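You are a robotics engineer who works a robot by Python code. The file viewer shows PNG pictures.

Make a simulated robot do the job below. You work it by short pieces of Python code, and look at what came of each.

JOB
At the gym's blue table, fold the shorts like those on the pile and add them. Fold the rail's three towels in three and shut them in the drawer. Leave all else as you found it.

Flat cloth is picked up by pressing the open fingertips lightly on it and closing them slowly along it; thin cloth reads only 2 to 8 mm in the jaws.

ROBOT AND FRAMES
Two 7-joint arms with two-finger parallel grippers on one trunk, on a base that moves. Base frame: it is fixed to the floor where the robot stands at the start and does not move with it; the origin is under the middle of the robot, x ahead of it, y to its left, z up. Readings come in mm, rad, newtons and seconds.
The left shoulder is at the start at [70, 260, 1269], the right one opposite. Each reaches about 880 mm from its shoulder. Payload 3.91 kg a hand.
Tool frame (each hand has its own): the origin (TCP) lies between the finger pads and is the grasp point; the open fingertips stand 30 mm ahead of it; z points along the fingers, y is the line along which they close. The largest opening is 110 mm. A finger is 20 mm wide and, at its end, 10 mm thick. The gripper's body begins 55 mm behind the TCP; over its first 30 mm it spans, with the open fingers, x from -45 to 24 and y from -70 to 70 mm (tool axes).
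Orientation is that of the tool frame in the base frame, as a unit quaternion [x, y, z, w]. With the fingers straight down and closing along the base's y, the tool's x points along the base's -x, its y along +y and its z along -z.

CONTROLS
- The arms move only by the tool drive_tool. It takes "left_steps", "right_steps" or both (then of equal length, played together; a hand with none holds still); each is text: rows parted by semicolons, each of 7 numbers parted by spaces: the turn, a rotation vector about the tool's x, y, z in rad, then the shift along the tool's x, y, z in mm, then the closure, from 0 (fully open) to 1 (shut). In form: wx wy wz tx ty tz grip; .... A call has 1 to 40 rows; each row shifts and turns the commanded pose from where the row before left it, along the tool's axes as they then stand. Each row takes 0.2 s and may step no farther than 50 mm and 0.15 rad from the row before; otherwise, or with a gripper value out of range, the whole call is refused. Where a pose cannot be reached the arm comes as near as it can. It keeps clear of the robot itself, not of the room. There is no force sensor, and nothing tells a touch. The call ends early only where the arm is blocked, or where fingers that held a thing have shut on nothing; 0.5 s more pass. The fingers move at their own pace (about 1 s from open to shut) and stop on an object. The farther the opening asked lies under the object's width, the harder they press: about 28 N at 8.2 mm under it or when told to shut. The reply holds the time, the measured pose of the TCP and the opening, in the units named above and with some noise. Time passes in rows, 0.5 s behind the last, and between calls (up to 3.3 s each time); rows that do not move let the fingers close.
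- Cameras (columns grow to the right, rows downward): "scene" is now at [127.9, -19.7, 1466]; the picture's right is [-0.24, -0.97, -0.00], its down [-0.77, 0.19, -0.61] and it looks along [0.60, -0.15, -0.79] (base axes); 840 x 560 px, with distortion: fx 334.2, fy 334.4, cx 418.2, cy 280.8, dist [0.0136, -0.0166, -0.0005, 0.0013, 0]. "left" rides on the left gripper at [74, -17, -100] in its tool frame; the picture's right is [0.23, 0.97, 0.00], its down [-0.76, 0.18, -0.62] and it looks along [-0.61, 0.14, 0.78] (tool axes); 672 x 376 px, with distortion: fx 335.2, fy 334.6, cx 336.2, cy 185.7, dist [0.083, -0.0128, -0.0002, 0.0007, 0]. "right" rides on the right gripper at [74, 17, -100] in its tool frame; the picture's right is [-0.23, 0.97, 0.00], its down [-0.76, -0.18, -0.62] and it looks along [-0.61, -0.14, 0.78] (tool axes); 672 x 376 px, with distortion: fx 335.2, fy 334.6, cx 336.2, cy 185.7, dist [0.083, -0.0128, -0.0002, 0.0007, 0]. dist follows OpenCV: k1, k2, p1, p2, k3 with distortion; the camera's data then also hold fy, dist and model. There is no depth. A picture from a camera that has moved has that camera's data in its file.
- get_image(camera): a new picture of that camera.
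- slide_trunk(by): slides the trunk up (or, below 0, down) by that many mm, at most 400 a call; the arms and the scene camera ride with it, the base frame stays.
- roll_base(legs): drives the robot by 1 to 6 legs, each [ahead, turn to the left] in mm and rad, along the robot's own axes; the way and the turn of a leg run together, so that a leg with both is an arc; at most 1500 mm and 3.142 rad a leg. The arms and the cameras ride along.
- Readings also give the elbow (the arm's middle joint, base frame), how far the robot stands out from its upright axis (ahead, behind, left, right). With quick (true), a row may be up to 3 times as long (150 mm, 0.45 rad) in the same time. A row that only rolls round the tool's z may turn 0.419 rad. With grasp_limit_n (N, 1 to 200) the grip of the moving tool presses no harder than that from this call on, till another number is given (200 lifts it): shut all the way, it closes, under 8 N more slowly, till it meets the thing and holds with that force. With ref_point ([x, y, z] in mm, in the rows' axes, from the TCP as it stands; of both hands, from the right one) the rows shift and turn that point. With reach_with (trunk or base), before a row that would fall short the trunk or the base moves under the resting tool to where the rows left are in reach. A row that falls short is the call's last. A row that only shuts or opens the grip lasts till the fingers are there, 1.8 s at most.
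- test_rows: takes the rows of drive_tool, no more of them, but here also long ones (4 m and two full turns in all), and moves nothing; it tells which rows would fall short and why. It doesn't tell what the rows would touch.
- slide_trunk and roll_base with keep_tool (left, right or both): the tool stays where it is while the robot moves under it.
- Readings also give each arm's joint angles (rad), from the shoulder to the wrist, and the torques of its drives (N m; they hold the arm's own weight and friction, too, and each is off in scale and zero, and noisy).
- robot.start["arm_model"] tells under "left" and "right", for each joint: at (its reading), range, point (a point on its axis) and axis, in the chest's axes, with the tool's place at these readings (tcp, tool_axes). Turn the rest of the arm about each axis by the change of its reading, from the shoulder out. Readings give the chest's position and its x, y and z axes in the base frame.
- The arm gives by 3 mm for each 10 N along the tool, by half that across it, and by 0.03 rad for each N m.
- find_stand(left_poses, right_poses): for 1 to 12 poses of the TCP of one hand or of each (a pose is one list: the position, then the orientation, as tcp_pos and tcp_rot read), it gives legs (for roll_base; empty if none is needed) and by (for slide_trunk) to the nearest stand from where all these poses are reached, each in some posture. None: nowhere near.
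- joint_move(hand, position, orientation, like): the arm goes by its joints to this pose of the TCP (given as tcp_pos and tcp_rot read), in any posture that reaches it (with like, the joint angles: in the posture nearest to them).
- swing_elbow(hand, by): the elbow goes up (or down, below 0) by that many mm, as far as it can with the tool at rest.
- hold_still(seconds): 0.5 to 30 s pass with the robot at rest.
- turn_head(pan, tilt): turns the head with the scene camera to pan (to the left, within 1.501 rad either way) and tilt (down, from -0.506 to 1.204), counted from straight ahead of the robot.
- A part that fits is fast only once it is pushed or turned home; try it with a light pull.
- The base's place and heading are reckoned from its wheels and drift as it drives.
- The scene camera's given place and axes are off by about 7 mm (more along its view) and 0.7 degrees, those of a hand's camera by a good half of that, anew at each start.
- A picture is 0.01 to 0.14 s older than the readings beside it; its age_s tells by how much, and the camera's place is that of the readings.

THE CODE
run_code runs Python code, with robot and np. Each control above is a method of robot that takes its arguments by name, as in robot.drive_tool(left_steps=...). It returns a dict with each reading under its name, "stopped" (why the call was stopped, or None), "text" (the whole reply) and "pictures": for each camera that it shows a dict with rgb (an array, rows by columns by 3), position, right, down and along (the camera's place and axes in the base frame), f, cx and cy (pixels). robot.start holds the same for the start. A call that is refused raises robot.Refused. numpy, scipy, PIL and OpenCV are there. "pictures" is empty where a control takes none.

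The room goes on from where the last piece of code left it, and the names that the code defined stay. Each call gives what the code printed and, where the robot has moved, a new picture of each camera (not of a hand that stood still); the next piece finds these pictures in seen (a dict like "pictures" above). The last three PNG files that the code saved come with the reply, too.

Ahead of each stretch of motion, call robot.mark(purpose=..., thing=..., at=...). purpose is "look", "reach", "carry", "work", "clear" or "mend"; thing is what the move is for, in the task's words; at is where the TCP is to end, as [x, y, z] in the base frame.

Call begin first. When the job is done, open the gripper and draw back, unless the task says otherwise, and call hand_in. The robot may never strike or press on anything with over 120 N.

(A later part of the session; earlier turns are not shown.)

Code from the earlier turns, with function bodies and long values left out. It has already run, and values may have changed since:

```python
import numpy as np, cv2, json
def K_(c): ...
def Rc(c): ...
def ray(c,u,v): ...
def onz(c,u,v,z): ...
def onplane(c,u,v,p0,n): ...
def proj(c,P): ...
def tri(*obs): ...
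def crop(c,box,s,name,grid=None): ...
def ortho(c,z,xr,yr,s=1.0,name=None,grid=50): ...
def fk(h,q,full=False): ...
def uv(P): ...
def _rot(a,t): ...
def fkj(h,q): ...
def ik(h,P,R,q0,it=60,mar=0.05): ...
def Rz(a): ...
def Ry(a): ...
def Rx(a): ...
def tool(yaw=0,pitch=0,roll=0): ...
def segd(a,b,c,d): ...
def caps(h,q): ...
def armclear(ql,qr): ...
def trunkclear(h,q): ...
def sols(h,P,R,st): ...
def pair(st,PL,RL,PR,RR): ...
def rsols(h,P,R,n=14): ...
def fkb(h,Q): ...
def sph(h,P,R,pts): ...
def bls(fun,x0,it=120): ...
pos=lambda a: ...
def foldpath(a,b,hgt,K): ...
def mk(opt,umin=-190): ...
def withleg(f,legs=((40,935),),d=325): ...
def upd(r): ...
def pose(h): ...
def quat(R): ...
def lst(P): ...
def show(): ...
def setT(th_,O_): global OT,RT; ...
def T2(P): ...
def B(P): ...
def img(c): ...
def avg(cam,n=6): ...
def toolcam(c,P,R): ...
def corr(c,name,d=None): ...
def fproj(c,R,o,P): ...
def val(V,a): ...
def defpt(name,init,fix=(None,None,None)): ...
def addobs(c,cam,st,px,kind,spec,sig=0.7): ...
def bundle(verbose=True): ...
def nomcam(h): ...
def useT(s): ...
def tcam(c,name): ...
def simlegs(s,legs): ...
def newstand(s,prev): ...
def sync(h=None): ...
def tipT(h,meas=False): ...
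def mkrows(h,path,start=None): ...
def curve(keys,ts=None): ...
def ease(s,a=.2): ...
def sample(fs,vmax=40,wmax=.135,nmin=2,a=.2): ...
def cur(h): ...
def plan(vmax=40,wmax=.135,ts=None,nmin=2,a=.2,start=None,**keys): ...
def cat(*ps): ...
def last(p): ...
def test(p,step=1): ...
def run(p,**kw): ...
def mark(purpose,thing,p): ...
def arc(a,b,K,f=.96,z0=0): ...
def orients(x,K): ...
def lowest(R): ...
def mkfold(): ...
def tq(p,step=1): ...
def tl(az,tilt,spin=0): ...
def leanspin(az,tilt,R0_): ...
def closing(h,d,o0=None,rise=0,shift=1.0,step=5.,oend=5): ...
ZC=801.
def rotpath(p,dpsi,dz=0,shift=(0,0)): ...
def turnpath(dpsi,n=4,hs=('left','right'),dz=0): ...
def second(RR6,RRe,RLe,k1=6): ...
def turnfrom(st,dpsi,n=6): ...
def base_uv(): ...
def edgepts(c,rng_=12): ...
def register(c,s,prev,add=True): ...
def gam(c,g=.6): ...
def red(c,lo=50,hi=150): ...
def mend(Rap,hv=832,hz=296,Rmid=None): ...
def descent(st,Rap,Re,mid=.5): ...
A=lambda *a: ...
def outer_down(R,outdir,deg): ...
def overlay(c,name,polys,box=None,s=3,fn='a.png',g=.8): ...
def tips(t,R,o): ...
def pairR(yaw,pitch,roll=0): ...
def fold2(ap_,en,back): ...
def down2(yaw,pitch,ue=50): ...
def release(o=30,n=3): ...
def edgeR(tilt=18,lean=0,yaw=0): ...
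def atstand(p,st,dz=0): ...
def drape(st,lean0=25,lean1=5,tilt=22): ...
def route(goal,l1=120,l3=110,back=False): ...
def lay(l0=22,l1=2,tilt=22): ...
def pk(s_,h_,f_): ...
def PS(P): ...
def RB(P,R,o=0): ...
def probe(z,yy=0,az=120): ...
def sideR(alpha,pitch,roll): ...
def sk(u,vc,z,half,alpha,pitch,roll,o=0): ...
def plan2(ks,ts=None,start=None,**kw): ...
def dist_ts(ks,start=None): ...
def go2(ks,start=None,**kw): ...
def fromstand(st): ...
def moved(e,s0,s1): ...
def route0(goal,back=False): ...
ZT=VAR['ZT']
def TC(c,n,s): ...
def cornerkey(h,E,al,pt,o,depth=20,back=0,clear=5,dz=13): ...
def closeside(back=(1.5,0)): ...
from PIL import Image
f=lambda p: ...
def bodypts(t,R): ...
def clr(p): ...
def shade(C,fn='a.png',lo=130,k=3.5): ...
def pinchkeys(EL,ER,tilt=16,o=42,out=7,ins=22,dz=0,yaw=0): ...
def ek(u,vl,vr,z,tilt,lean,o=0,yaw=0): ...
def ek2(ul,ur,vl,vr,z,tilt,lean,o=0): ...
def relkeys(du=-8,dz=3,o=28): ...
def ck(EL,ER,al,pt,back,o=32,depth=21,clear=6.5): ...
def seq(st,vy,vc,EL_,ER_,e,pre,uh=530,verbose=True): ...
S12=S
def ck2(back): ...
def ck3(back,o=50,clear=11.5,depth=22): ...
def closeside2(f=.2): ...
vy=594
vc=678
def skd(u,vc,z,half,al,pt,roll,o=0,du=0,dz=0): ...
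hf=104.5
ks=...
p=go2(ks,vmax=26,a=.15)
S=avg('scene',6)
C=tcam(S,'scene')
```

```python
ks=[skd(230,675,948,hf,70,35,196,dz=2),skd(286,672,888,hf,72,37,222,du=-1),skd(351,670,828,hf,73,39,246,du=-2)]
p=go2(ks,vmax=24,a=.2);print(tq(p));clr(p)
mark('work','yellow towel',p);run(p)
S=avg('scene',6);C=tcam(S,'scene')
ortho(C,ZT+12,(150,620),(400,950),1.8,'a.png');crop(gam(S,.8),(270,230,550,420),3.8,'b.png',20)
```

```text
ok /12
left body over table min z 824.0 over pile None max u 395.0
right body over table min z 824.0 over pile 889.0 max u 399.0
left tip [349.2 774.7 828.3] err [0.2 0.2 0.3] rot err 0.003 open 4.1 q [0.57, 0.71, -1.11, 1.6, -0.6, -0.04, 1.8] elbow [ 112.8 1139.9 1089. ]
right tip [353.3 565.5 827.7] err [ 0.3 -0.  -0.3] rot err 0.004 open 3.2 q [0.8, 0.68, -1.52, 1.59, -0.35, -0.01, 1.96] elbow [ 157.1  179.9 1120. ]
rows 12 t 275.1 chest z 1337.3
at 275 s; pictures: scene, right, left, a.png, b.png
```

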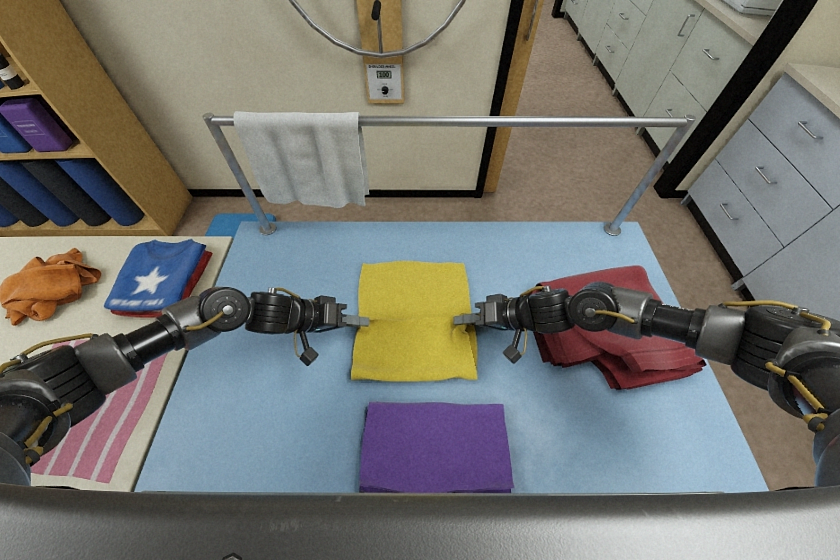

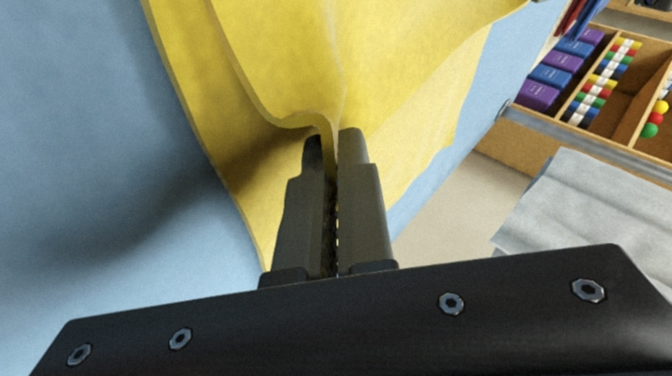

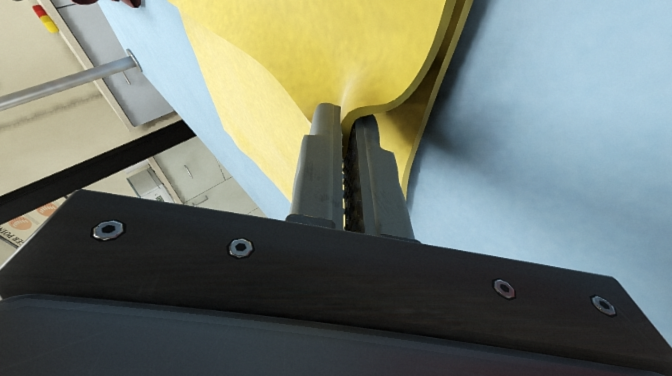

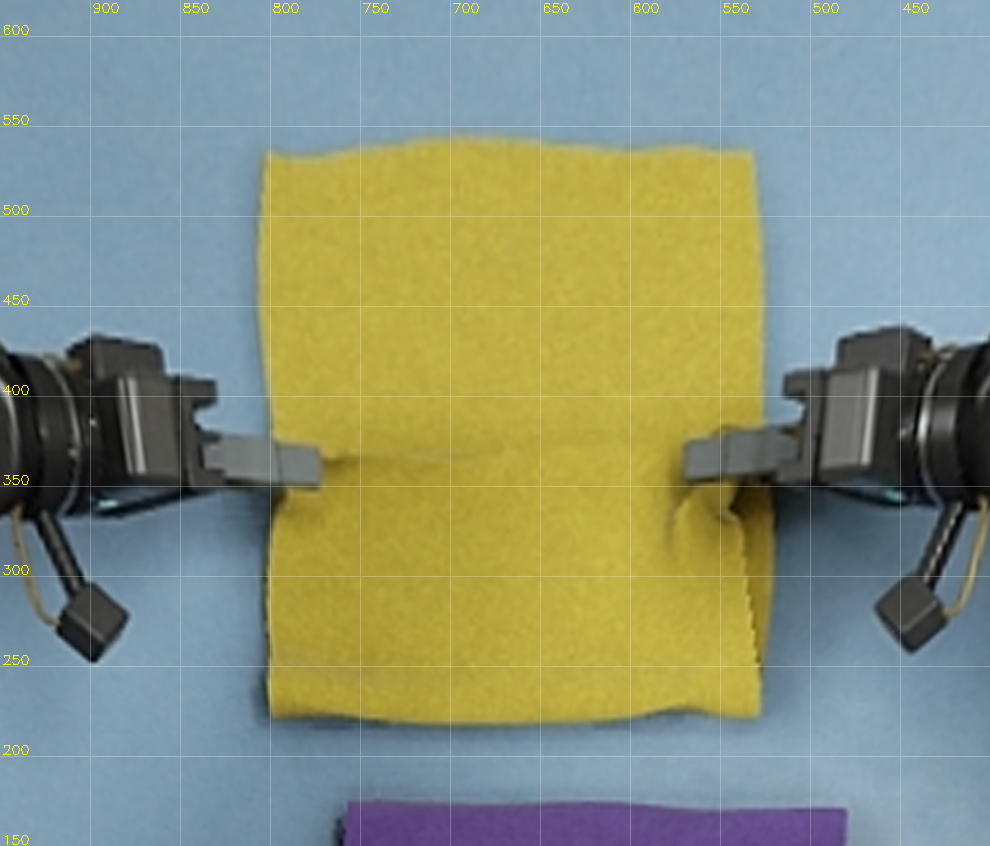

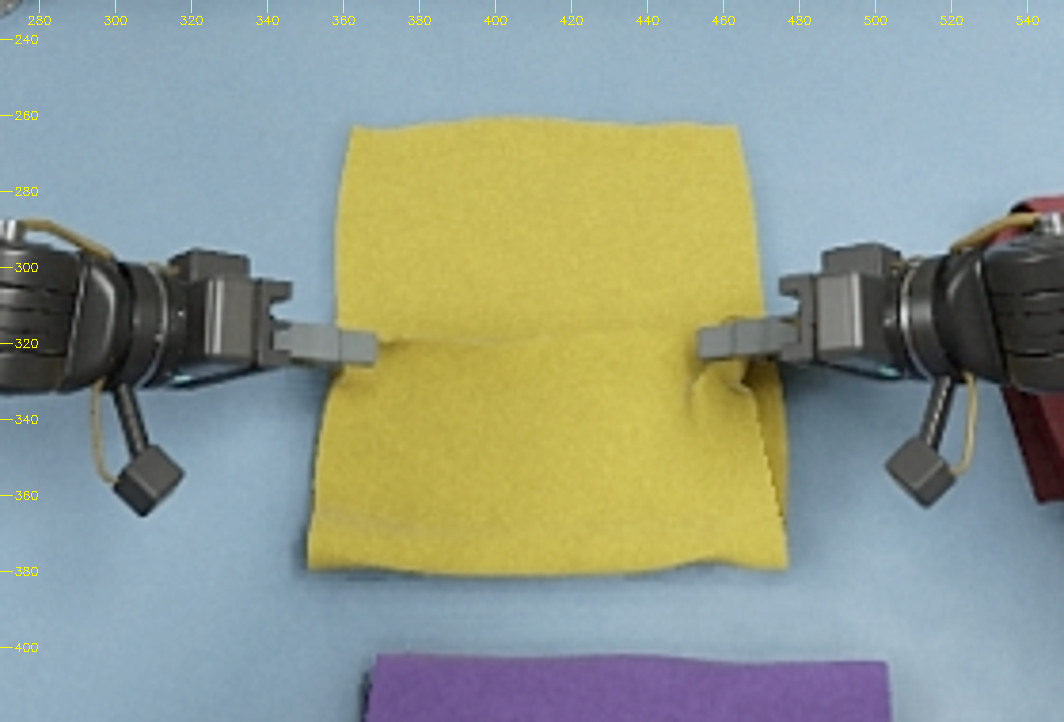

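```python
EL=onz(C,362.5,263,804);ER=onz(C,463.6,262.7,804);print(EL,ER)
def firstrelease(EL,ER,vc,tilt=20):
    s0={h:cur(h) for h in('left','right')}
    rel={h:[(s0[h][0]+A(0,0,dz),s0[h][1],o) for dz,o in((0,14),(1,22),(1,24))] for h in s0}
    k1=tuple((rel[h][-1][0]-52*s0[h][1][:,2]+A(2,0,-5),s0[h][1],26) for h in('left','right'))
    um=(s0['left'][0][0]+EL[0])/2-10
    k2=sk(um,vc,895,146,82,58,212,36)
    return cat(rel,go2([k1,k2,pinchkeys(EL,ER,tilt=tilt,dz=34)],start=last(rel)))
p=firstrelease(EL,ER,668);print(tq(p));clr(p)
print(tq(cat(p,go2([pinchkeys(EL,ER,tilt=20,dz=-4)],start=last(p)))))
```

```text
[536.8 802.9 804. ] [538.1 531.2 804. ]
ok /24
left body over table min z 824.0 over pile None max u 601.0
right body over table min z 824.0 over pile 864.0 max u 603.0
left hand would fall short: row 26 (row 26: joint 3 at its end (1 is at the shoulder); short by 6.0 mm and 0.0 rad; another posture of the arm reaches /26
at 275 s; pictures: scene
```

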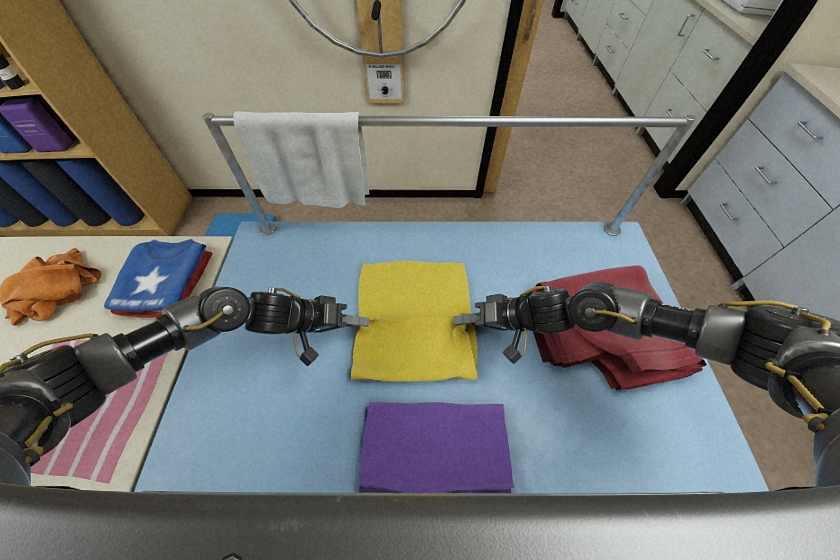

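```python
def pinchkeys(EL,ER,tilt=16,o=42,out=7,ins=22,dz=0,yaw=0,od=4):
    ks=[]
    for E,R,sg in zip((EL,ER),edgeR(tilt,0,yaw),(1,-1)):
        R=outer_down(R,(1,0,0),od)
        ks.append((A(E[0]+out-o/2,E[1]-sg*ins,ZC+lowest(R)+1.5+dz),R,o))
    return tuple(ks)
def firstrelease(EL,ER,vc,tilt=20,od=4):
    s0={h:cur(h) for h in('left','right')}
    rel={h:[(s0[h][0]+A(0,0,dz),s0[h][1],o) for dz,o in((0,14),(1,22),(1,24))] for h in s0}
    k1=tuple((rel[h][-1][0]-50*s0[h][1][:,2]+A(2,0,3),s0[h][1],26) for h in('left','right'))
    um=(s0['left'][0][0]+EL[0])/2-10
    k2=sk(um,vc,898,142,82,58,212,36)
    return cat(rel,go2([k1,k2,pinchkeys(EL,ER,tilt=tilt,dz=34,od=od)],start=last(rel)))
for tilt,od in((20,2),(24,4),(24,2),(28,3)):
    p=firstrelease(EL,ER,668,tilt,od);q=go2([pinchkeys(EL,ER,tilt=tilt,dz=-6,od=od)],start=last(p));print(tilt,od,tq(cat(p,q)));clr(cat(p,q))
```

```text
20 2 right hand would fall short: row 26 (row 26: joint 3 at its end (1 is at the shoulder); short by 9.0 mm and 0.0 rad; another posture of the arm reache /26
left body over table min z 824.0 over pile None max u 597.0
right body over table min z 824.0 over pile 868.0 max u 598.0
24 4 right hand would fall short: row 26 (row 26: joint 3 at its end (1 is at the shoulder); short by 19.0 mm and 0.0 rad; the last pose is in reach with t /26
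left body over table min z 824.0 over pile None max u 601.0
right body over table min z 824.0 over pile 868.0 max u 603.0
24 2 ok /26
left body over table min z 824.0 over pile None max u 597.0
right body over table min z 824.0 over pile 868.0 max u 598.0
28 3 right hand would fall short: row 26 (row 26: joint 3 at its end (1 is at the shoulder); short by 10.0 mm and 0.0 rad; the last pose is in reach with t /26
left body over table min z 824.0 over pile None max u 599.0
right body over table min z 824.0 over pile 859.0 max u 600.0
at 275 s; pictures: scene
```

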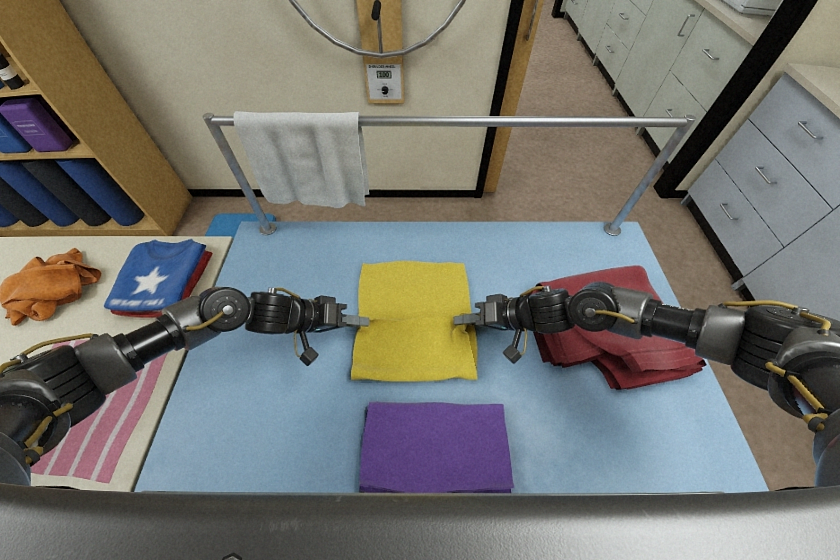

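```python
def firstrelease(EL,ER,vc,tilt=20,od=4,dz=34):
    s0={h:cur(h) for h in('left','right')}
    rel={h:[(s0[h][0]+A(0,0,z_),s0[h][1],o) for z_,o in((0,14),(1,22),(1,24))] for h in s0}
    k1=tuple((rel[h][-1][0]-50*s0[h][1][:,2]+A(2,0,3),s0[h][1],26) for h in('left','right'))
    um=(s0['left'][0][0]+EL[0])/2-10
    k2=sk(um,vc,898,142,82,58,212,36)
    return cat(rel,go2([k1,k2,pinchkeys(EL,ER,tilt=tilt,dz=dz,od=od)],start=last(rel)))
b0=base_uv()
for dzt in(-45,-60):
    pa=firstrelease(EL,ER,668,18,4,dz=20-dzt);e={h:(k[0]+A(0,0,dzt),k[1],k[2]) for h,k in last(pa).items()}
    q=go2([pinchkeys(EL,ER,tilt=18,dz=-6),ek2(385,385,782,553,920,21,20),ek2(262,262,782,553,834,28,44),ek2(215,215,800,535,868,28,44)],start=e)
    print(dzt,tq(cat(pa,atstand(q,b0,dzt)),2))
```

```text
-45 ok /22
-60 ok /22
at 275 s; pictures: scene
```

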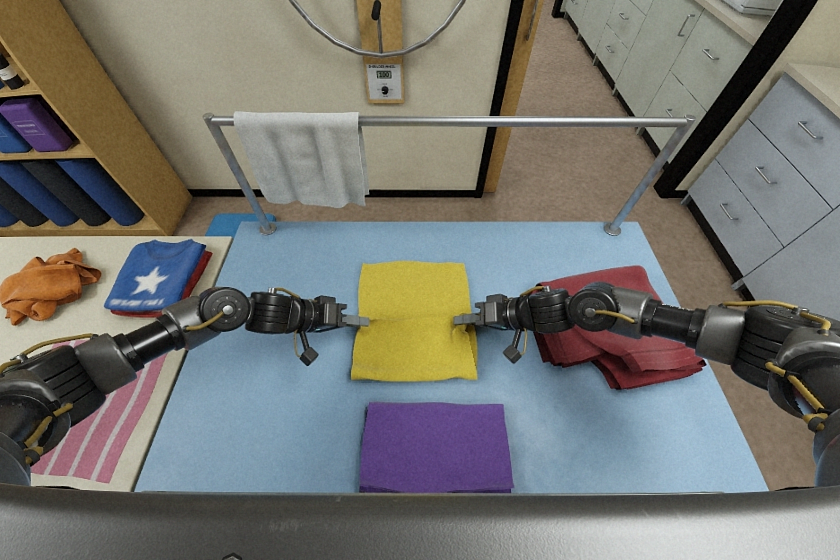

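```python
pa=firstrelease(EL,ER,668,18,4,dz=72);print(tq(pa));clr(pa)
mark('reach','yellow towel',pa);run(pa)
r=upd(robot.slide_trunk(by=-50));sync();show()
S=avg('scene',5);C=tcam(S,'scene');Lc=avg('left',3);Rcam=avg('right',3);CL=tcam(Lc,'left');CR=tcam(Rcam,'right')
print(proj(CL,EL),proj(CR,ER))
ortho(C,ZT+12,(150,620),(400,950),1.8,'a.png');crop(gam(Lc,1.2),(260,40,460,200),4,'b.png',10);crop(gam(Rcam,1.2),(220,50,420,210),4,'c.png',10)
```

```text
ok /24
left body over table min z 824.0 over pile None max u 601.0
right body over table min z 824.0 over pile 868.0 max u 603.0
left tip [522.8 781.1 877.9] err [0.1 0.2 0.3] rot err 0.005 open 40.1 q [1.33, -0.03, -2.11, 0.33, -1.02, 0.71, 0.6] elbow [ 298.7  876.3 1234. ]
right tip [524.8 553.9 877.4] err [ 0.7  0.8 -0.2] rot err 0.004 open 41.9 q [1.37, -0.06, -2.29, 0.44, -0.8, 0.79, 0.86] elbow [ 297.1  437.  1242. ]
rows 24 t 281.2 chest z 1338.0
t 282.5 base [702.9, 166.3, -0.365] chest [703.1, 167.1, 1287.9]
left tcp [1370.5   63.1  856.9] uv [525.2 791.1 856.9] z [-0.07, -0.31, -0.95] y [1.0, -0.0, -0.07] open 40.1 q [1.34, -0.03, -2.12, 0.33, -1.01, 0.72, 0.6]
right tcp [1285.5 -168.6  856.8] uv [526.5 544.4 856.8] z [-0.07, 0.31, -0.95] y [-1.0, -0.0, 0.07] open 41.9 q [1.38, -0.05, -2.29, 0.47, -0.8, 0.78, 0.87]
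[[388.1  59.9]] [[288.   82.6]]
at 282 s; pictures: scene, right, left, a.png, b.png, c.png
```

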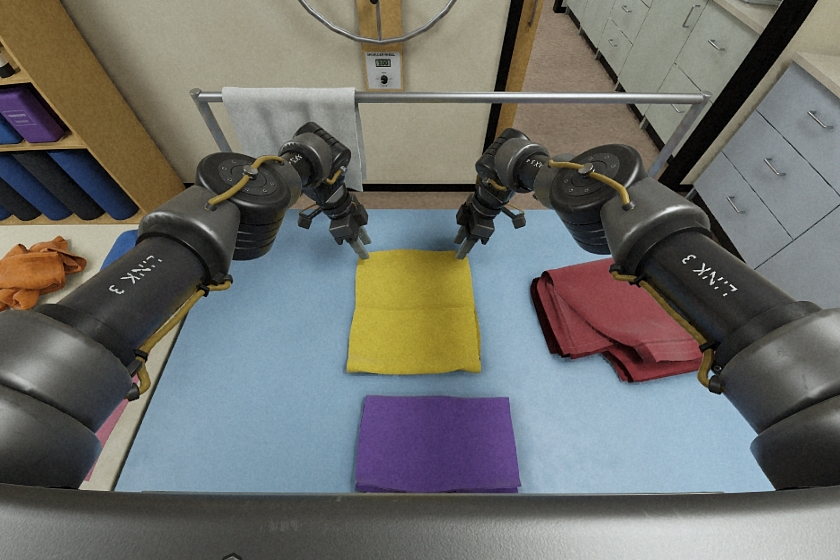

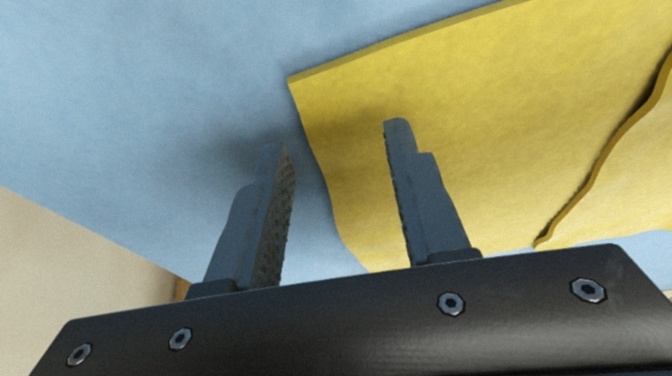

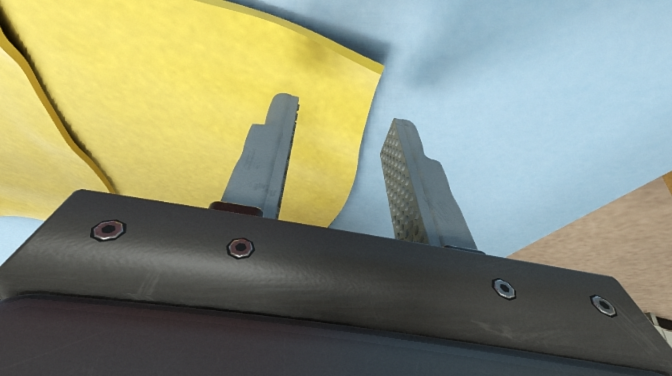

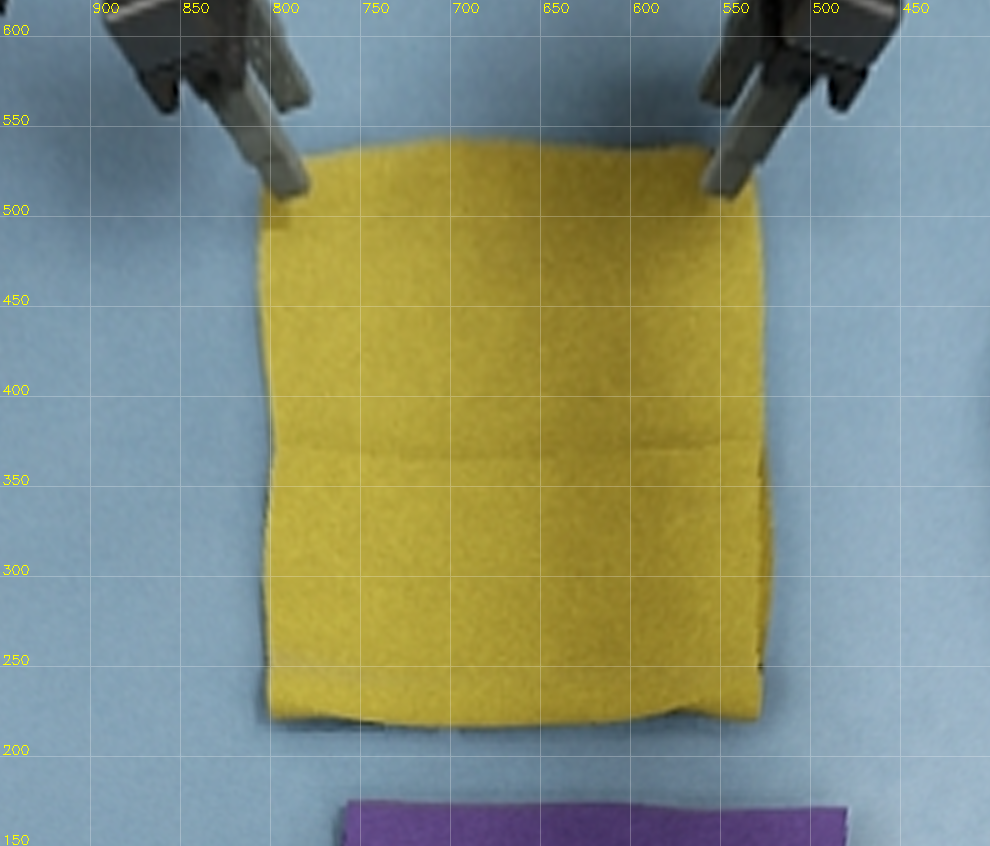

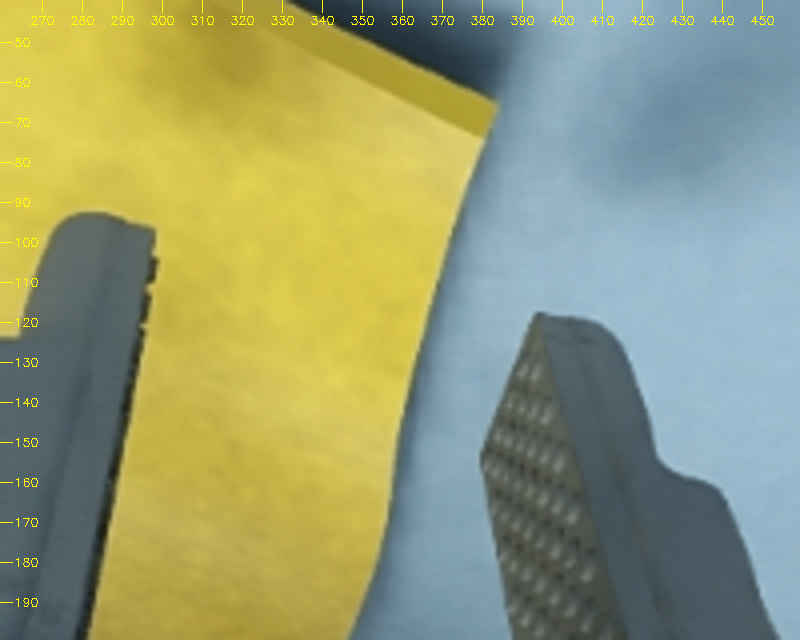

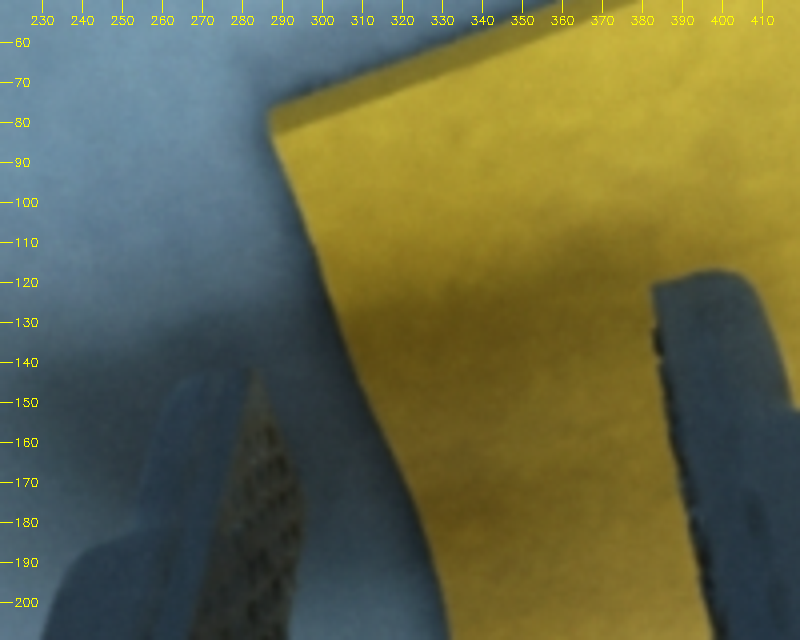

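```python
def tri2(P,o1,Cc,u,v):
    d1=(P-o1)/np.linalg.norm(P-o1);o2,d2=ray(Cc,u,v);d2=d2/np.linalg.norm(d2)
    M1=np.eye(3)-np.outer(d1,d1);M2=np.eye(3)-np.outer(d2,d2);X=np.linalg.solve(M1+M2,M1@o1+M2@o2);return X,np.linalg.norm(M1@(X-o1)).round(1)
o1=C['position']+A(0,0,50)
print(tri2(EL,o1,CL,380,73.5),tri2(ER,o1,CR,288,83.5))
print([onz(CL,x,y,806).round(1).tolist() for x,y in((380,73.5),(369,110),(360,145))],[onz(CR,x,y,804).round(1).tolist() for x,y in((288,83.5),(300,120),(315,157))])
```

```text
(array([533.4, 801.1, 810.4]), np.float64(1.4)) (array([538.1, 531.3, 804.3]), np.float64(0.2))
[[535.3, 796.8, 806.0], [537.1, 775.0, 806.0], [540.1, 748.3, 806.0]] [[538.3, 531.6, 804.0], [539.8, 553.5, 804.0], [540.3, 583.2, 804.0]]
at 282 s; pictures: none, as the robot has not moved
```

```python
EL=A(536,801,0);ER=A(539.5,531.3,0)
p=go2([pinchkeys(EL,ER,tilt=18,dz=-3.5)],a=.4,vmax=10);print(tq(p))
mark('reach','yellow towel',p);run(p)
Lc=avg('left',2);Rcam=avg('right',2)
Image.fromarray(np.vstack([Lc['rgb'][20:260,180:500],Rcam['rgb'][20:260,180:500]])).resize((640,960),Image.LANCZOS).save('a.png')
```

```text
ok /4
left tip [521.4 779.2 804.9] err [-0.6  0.2  2.8] rot err 0.010 open 42.9 q [1.29, -0.05, -2.23, 0.3, -0.89, 0.78, 0.71] elbow [ 292.   868.4 1166. ]
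right tip [525.6 553.2 805.4] err [ 0.1 -0.1  3.3] rot err 0.003 open 41.6 q [1.3, -0.1, -2.44, 0.32, -0.66, 0.9, 0.96] elbow [ 286.4  451.2 1165. ]
rows 4 t 283.9 chest z 1288.0
at 284 s; pictures: scene, right, left, a.png
```

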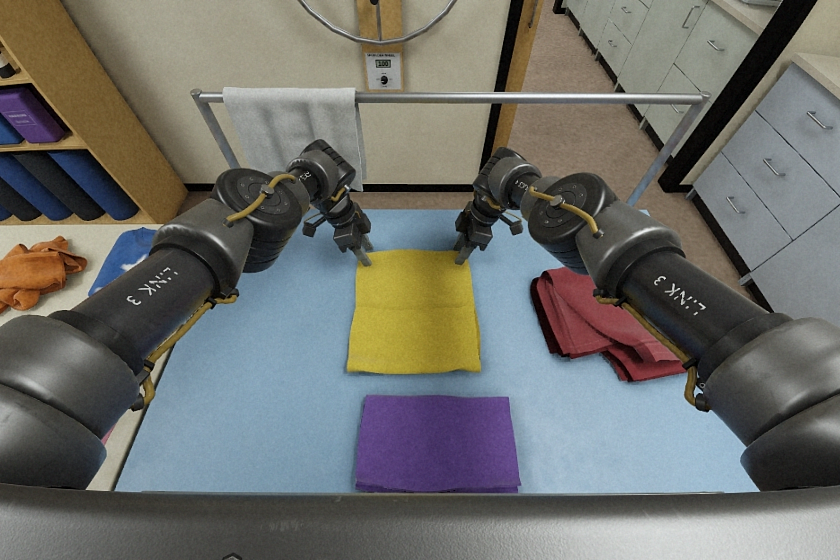

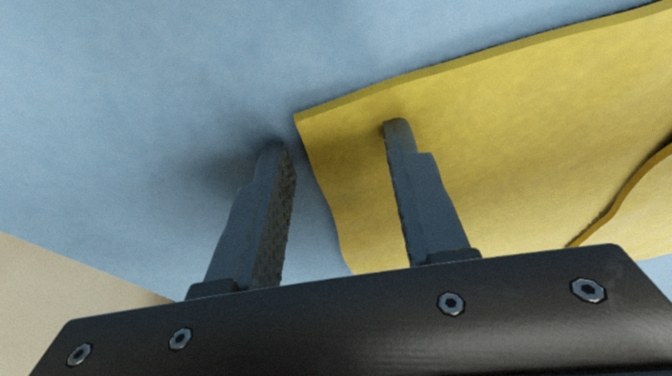

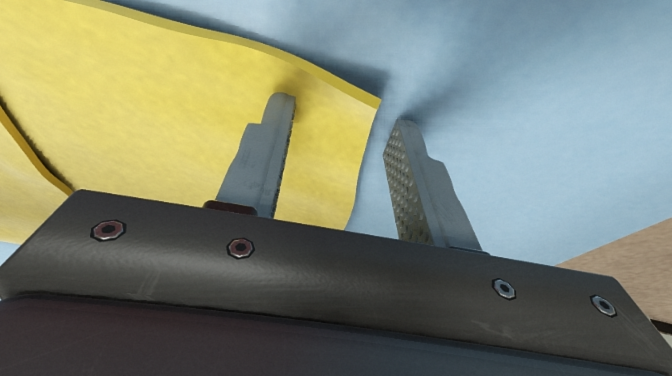

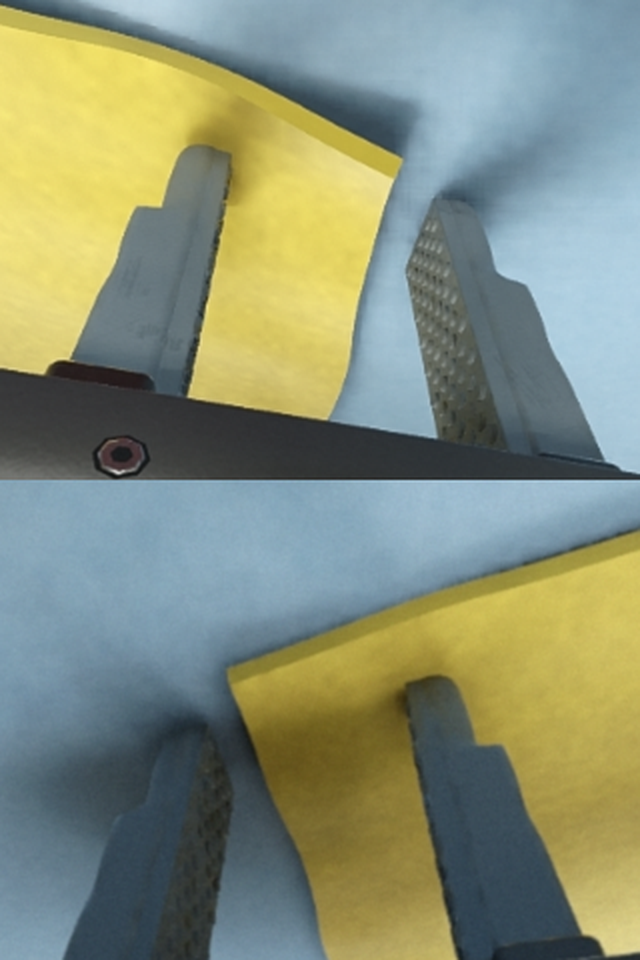

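```python
p={h:closing(h,(-1,0,0),rise=1.5) for h in('left','right')}
mark('reach','yellow towel',p);run(p)
Lc=avg('left',2);Rcam=avg('right',2)
Image.fromarray(np.vstack([Lc['rgb'][20:260,180:500],Rcam['rgb'][20:260,180:500]])).resize((800,1200),Image.LANCZOS).save('a.png')
```

```text
left tip [503.7 778.5 805.8] err [ 0.2 -0.5  1. ] rot err 0.004 open 5.4 q [1.28, 0.04, -1.84, 0.44, -1.1, 0.43, 0.5] elbow [ 296.2  899.9 1173. ]
right tip [507.7 553.5 806.3] err [0.7 0.2 1.5] rot err 0.003 open 4.1 q [1.35, 0.0, -2.18, 0.56, -0.83, 0.64, 0.83] elbow [ 297.1  416.7 1187. ]
rows 9 t 285.9 chest z 1288.4
at 286 s; pictures: scene, right, left, a.png
```

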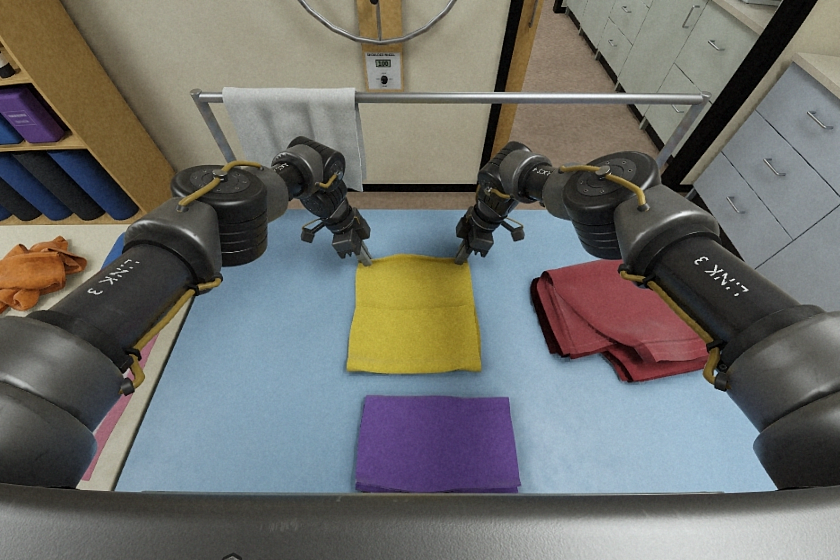

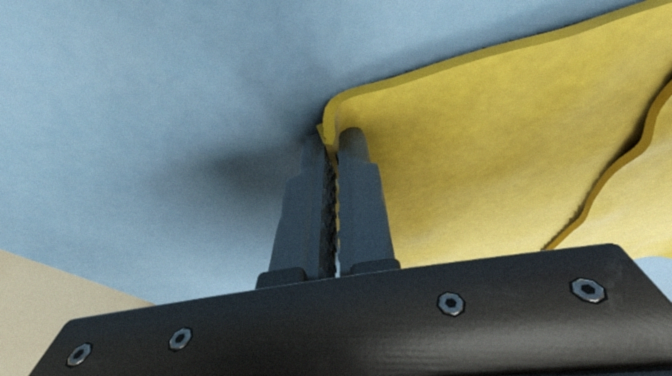

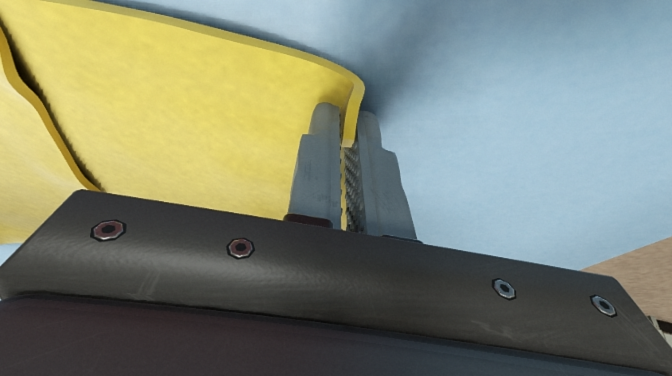

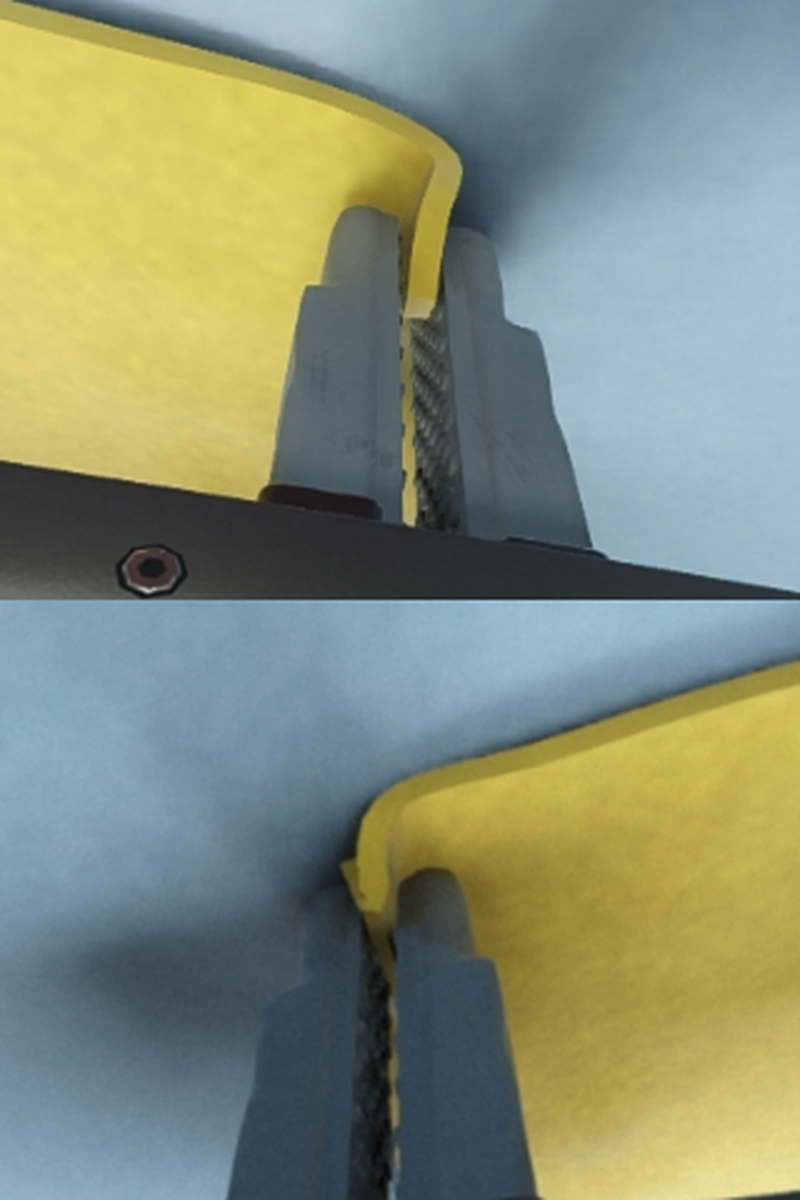

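```python
ks=[ek2(473,476,779.5,553,843,18,3),ek2(388,390,780,553,917,21,20),ek2(324,326,780,553,890,25,34),ek2(261,263,780,553,836,28,44)]
p=go2(ks,vmax=26);print(tq(p));clr(p)
mark('work','yellow towel',p);run(p)
S=avg('scene',5);C=tcam(S,'scene');ortho(C,ZT+20,(130,480),(420,920),2,'a.png')
```

```text
ok /19
left body over table min z 833.0 over pile None max u 580.0
right body over table min z 833.0 over pile 848.0 max u 583.0
left tip [260.9 779.5 834.7] err [-0.1 -0.5 -1.3] rot err 0.002 open 5.3 q [0.31, 0.82, -1.35, 2.21, 0.28, -0.83, -0.48] elbow [  29.4 1171.8 1025. ]
right tip [262.8 552.7 835.3] err [-0.2 -0.3 -0.7] rot err 0.005 open 3.9 q [0.64, 0.75, -1.81, 2.19, 0.56, -0.88, -0.44] elbow [ 100.3  157.6 1045. ]
rows 19 t 290.1 chest z 1288.3
at 290 s; pictures: scene, right, left, a.png
```

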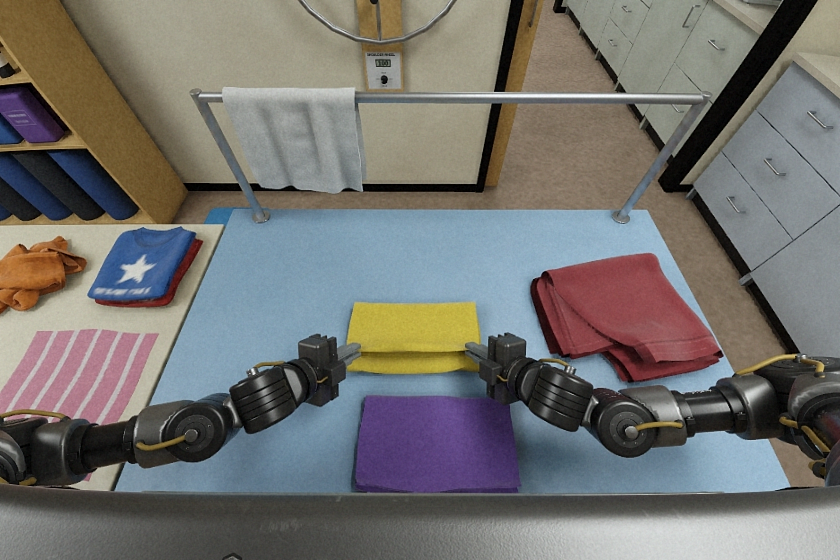

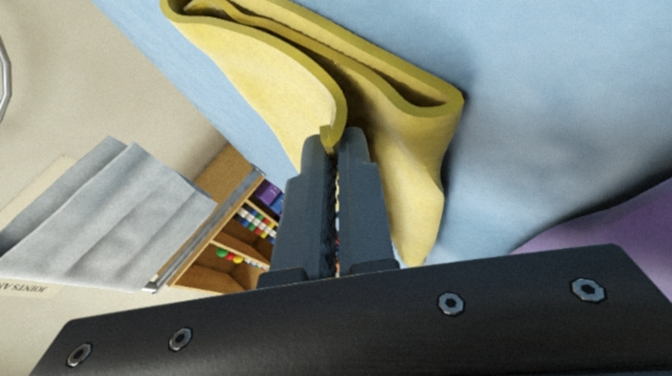

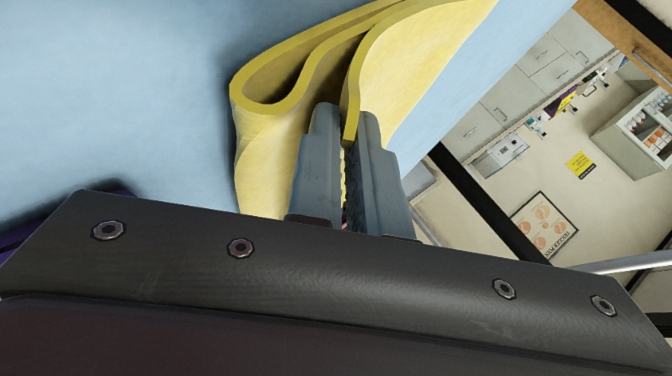

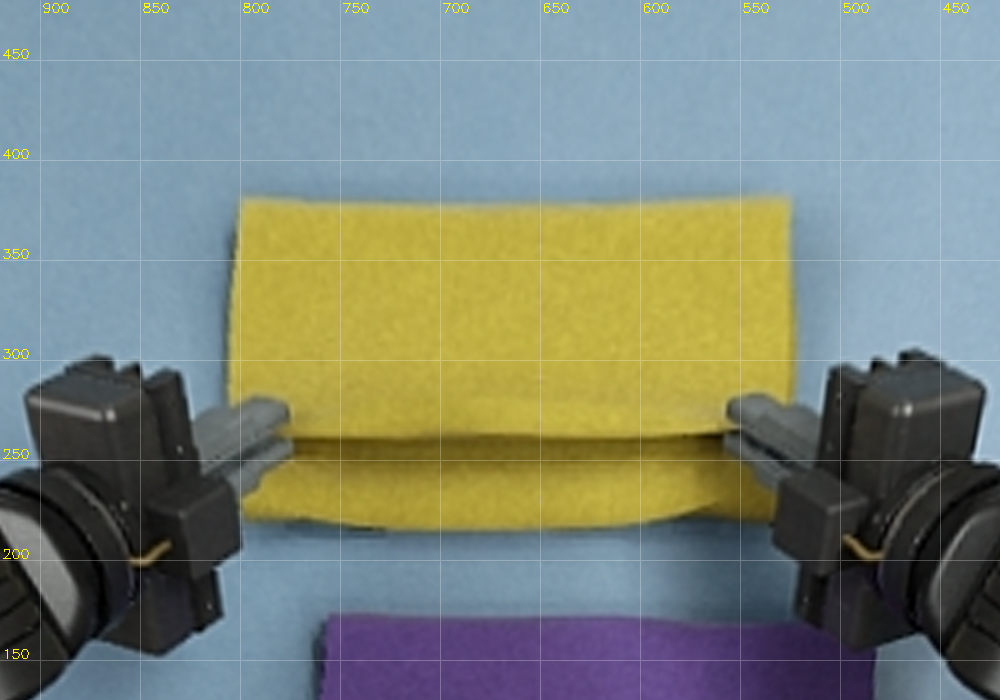

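```python
crop(gam(S,1.0),(200,70,390,210),5.5,'a.png',10);crop(gam(S12,1.0),(210,100,400,230),5.5,'b.png',10)
Rcam=avg('right',4);CR=tcam(Rcam,'right');crop(Rcam,(0,120,240,300),4.5,'c.png',10)
```

```text
at 290 s; pictures: a.png, b.png, c.png
```

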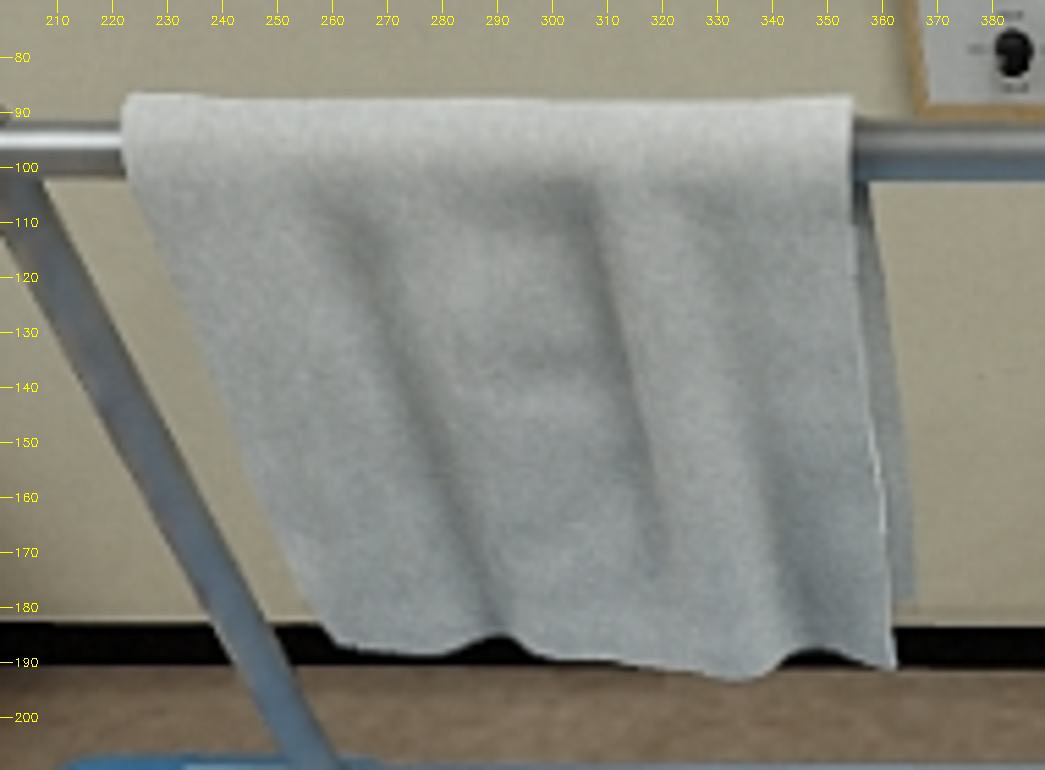

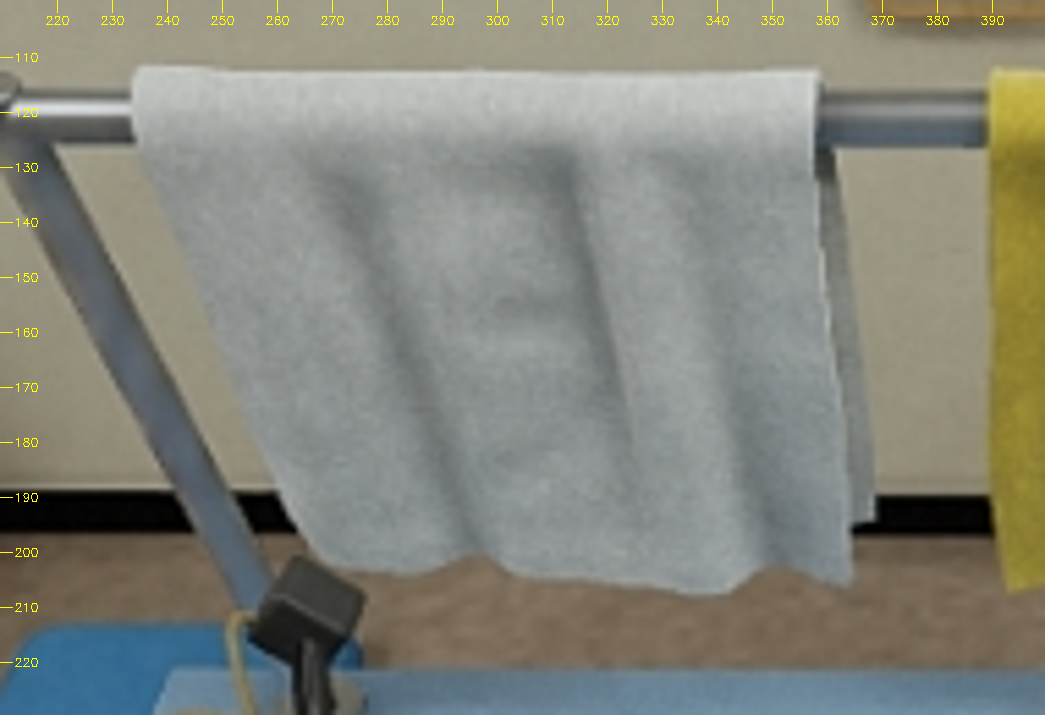

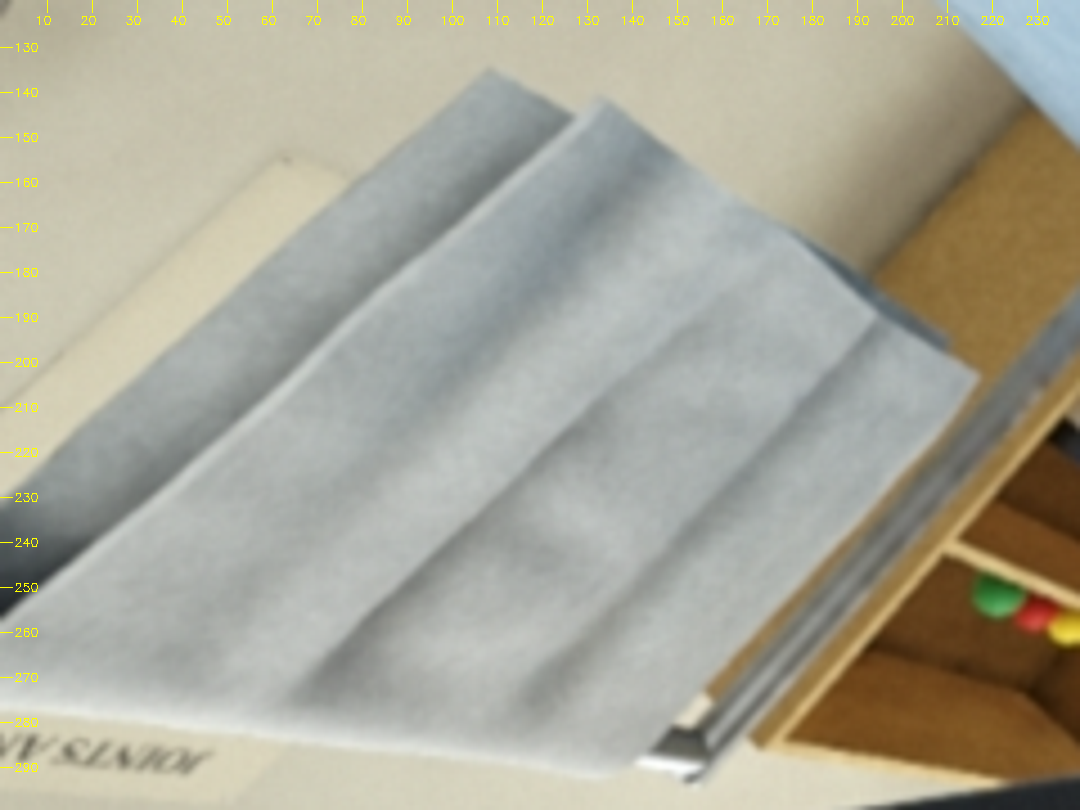

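```python
print('R',tri((C,362.3,191.3),(CR,132.5,141)),'backR',tri((C,366,178.5),(CR,108.5,134.5)))
print('L',tri((C,260.5,187),(CR,217,203)),tri((C,257.5,182),(CR,217,203)))
EGR=tri((C,362.3,191.3),(CR,132.5,141))[0];EGL=A(652,1045,916)
s0={h:cur(h) for h in('left','right')};b0=base_uv()
rel=relkeys(du=-3,dz=2);e=last(rel)
k1=tuple((e[h][0]-30*e[h][1][:,2]+A(-16,0,4),e[h][1],30) for h in('left','right'))
k2=sk(280,680,965,160,50,42,95,38);k3=sk(400,700,1010,160,48,32,45,46)
pa=cat(rel,go2([k1,k2,k3],start=e));print(tq(pa))
def ckg(back,aL=45,aR=47,pt=20,o=50,clear=11.5,depth=19): return cornerkey('left',EGL,aL,pt,o,depth=depth,back=back,clear=clear),cornerkey('right',EGR,aR,pt,o,depth=depth,back=back,clear=clear)
for st in((-70,700,10),(-50,720,12),(-80,740,10),(-90,770,8)):
    e=moved(last(pa),b0,st);vy=918
    ks=[ckg(50),ckg(0),sk(598,vy,950,108,45,19,22),sk(535,vy-5,1085,108,49,20,88),sk(520,vy-10,1240,108,52,20,150),sk(400,vy-40,1440,108,55,18,162)]
    pb=go2(ks,start=e);print(st,round(np.hypot(st[0]-32,st[1]-1155)),len(pb['left']),tq(cat(pa,atstand(pb,st)),2))
```

```text
R (array([646.7, 791.8, 907. ]), [1.8, 1.8]) backR (array([678.8, 783.7, 920. ]), [1.7, 1.7])
L (array([ 649.9, 1041.2,  917.7]), [2.5, 2.5]) (array([ 661.7, 1052.6,  920. ]), [0.7, 0.7])
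ok /25
(-70, 700, 10) 466 54 ok /40
(-50, 720, 12) 443 54 ok /40
(-80, 740, 10) 430 54 ok /40
(-90, 770, 8) 404 54 ok /40
at 290 s; pictures: scene
```

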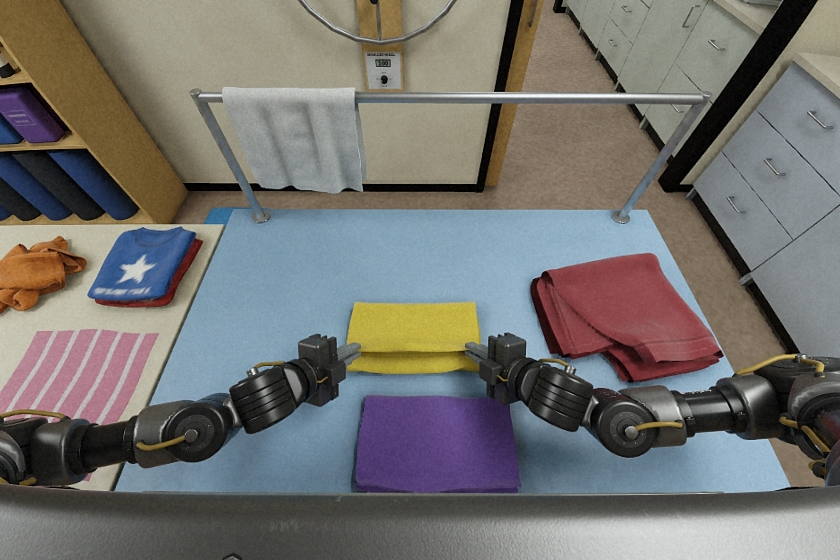

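```python
EGL=A(660,1051,920)
for st in((-80,690,18),(-70,700,15),(-60,700,22),(-75,720,12)):
    e=moved(last(pa),b0,st);vy=918
    ks=[ckg(50,aL=48),ckg(0,aL=48),sk(598,vy,950,108,55,19,10),sk(535,vy-5,1085,108,49,20,88),sk(520,vy-10,1240,108,52,20,150),sk(400,vy-60,1440,108,55,18,162)]
    pb=go2(ks,start=e);print(st,len(pb['left']),tq(cat(pa,atstand(pb,st)),2))
```

```text
(-80, 690, 18) 53 left hand would fall short: row 20 (row 20: the arm is stretched; short by 17.0 mm and 0.0 rad; another posture of the arm reaches the last pose; with /39
(-70, 700, 15) 53 ok /39
(-60, 700, 22) 55 left hand would fall short: row 21 (row 21: the arm is stretched; short by 35.0 mm and 0.0 rad; another posture of the arm reaches the last pose; with /40
(-75, 720, 12) 52 ok /39
at 290 s; pictures: scene
```

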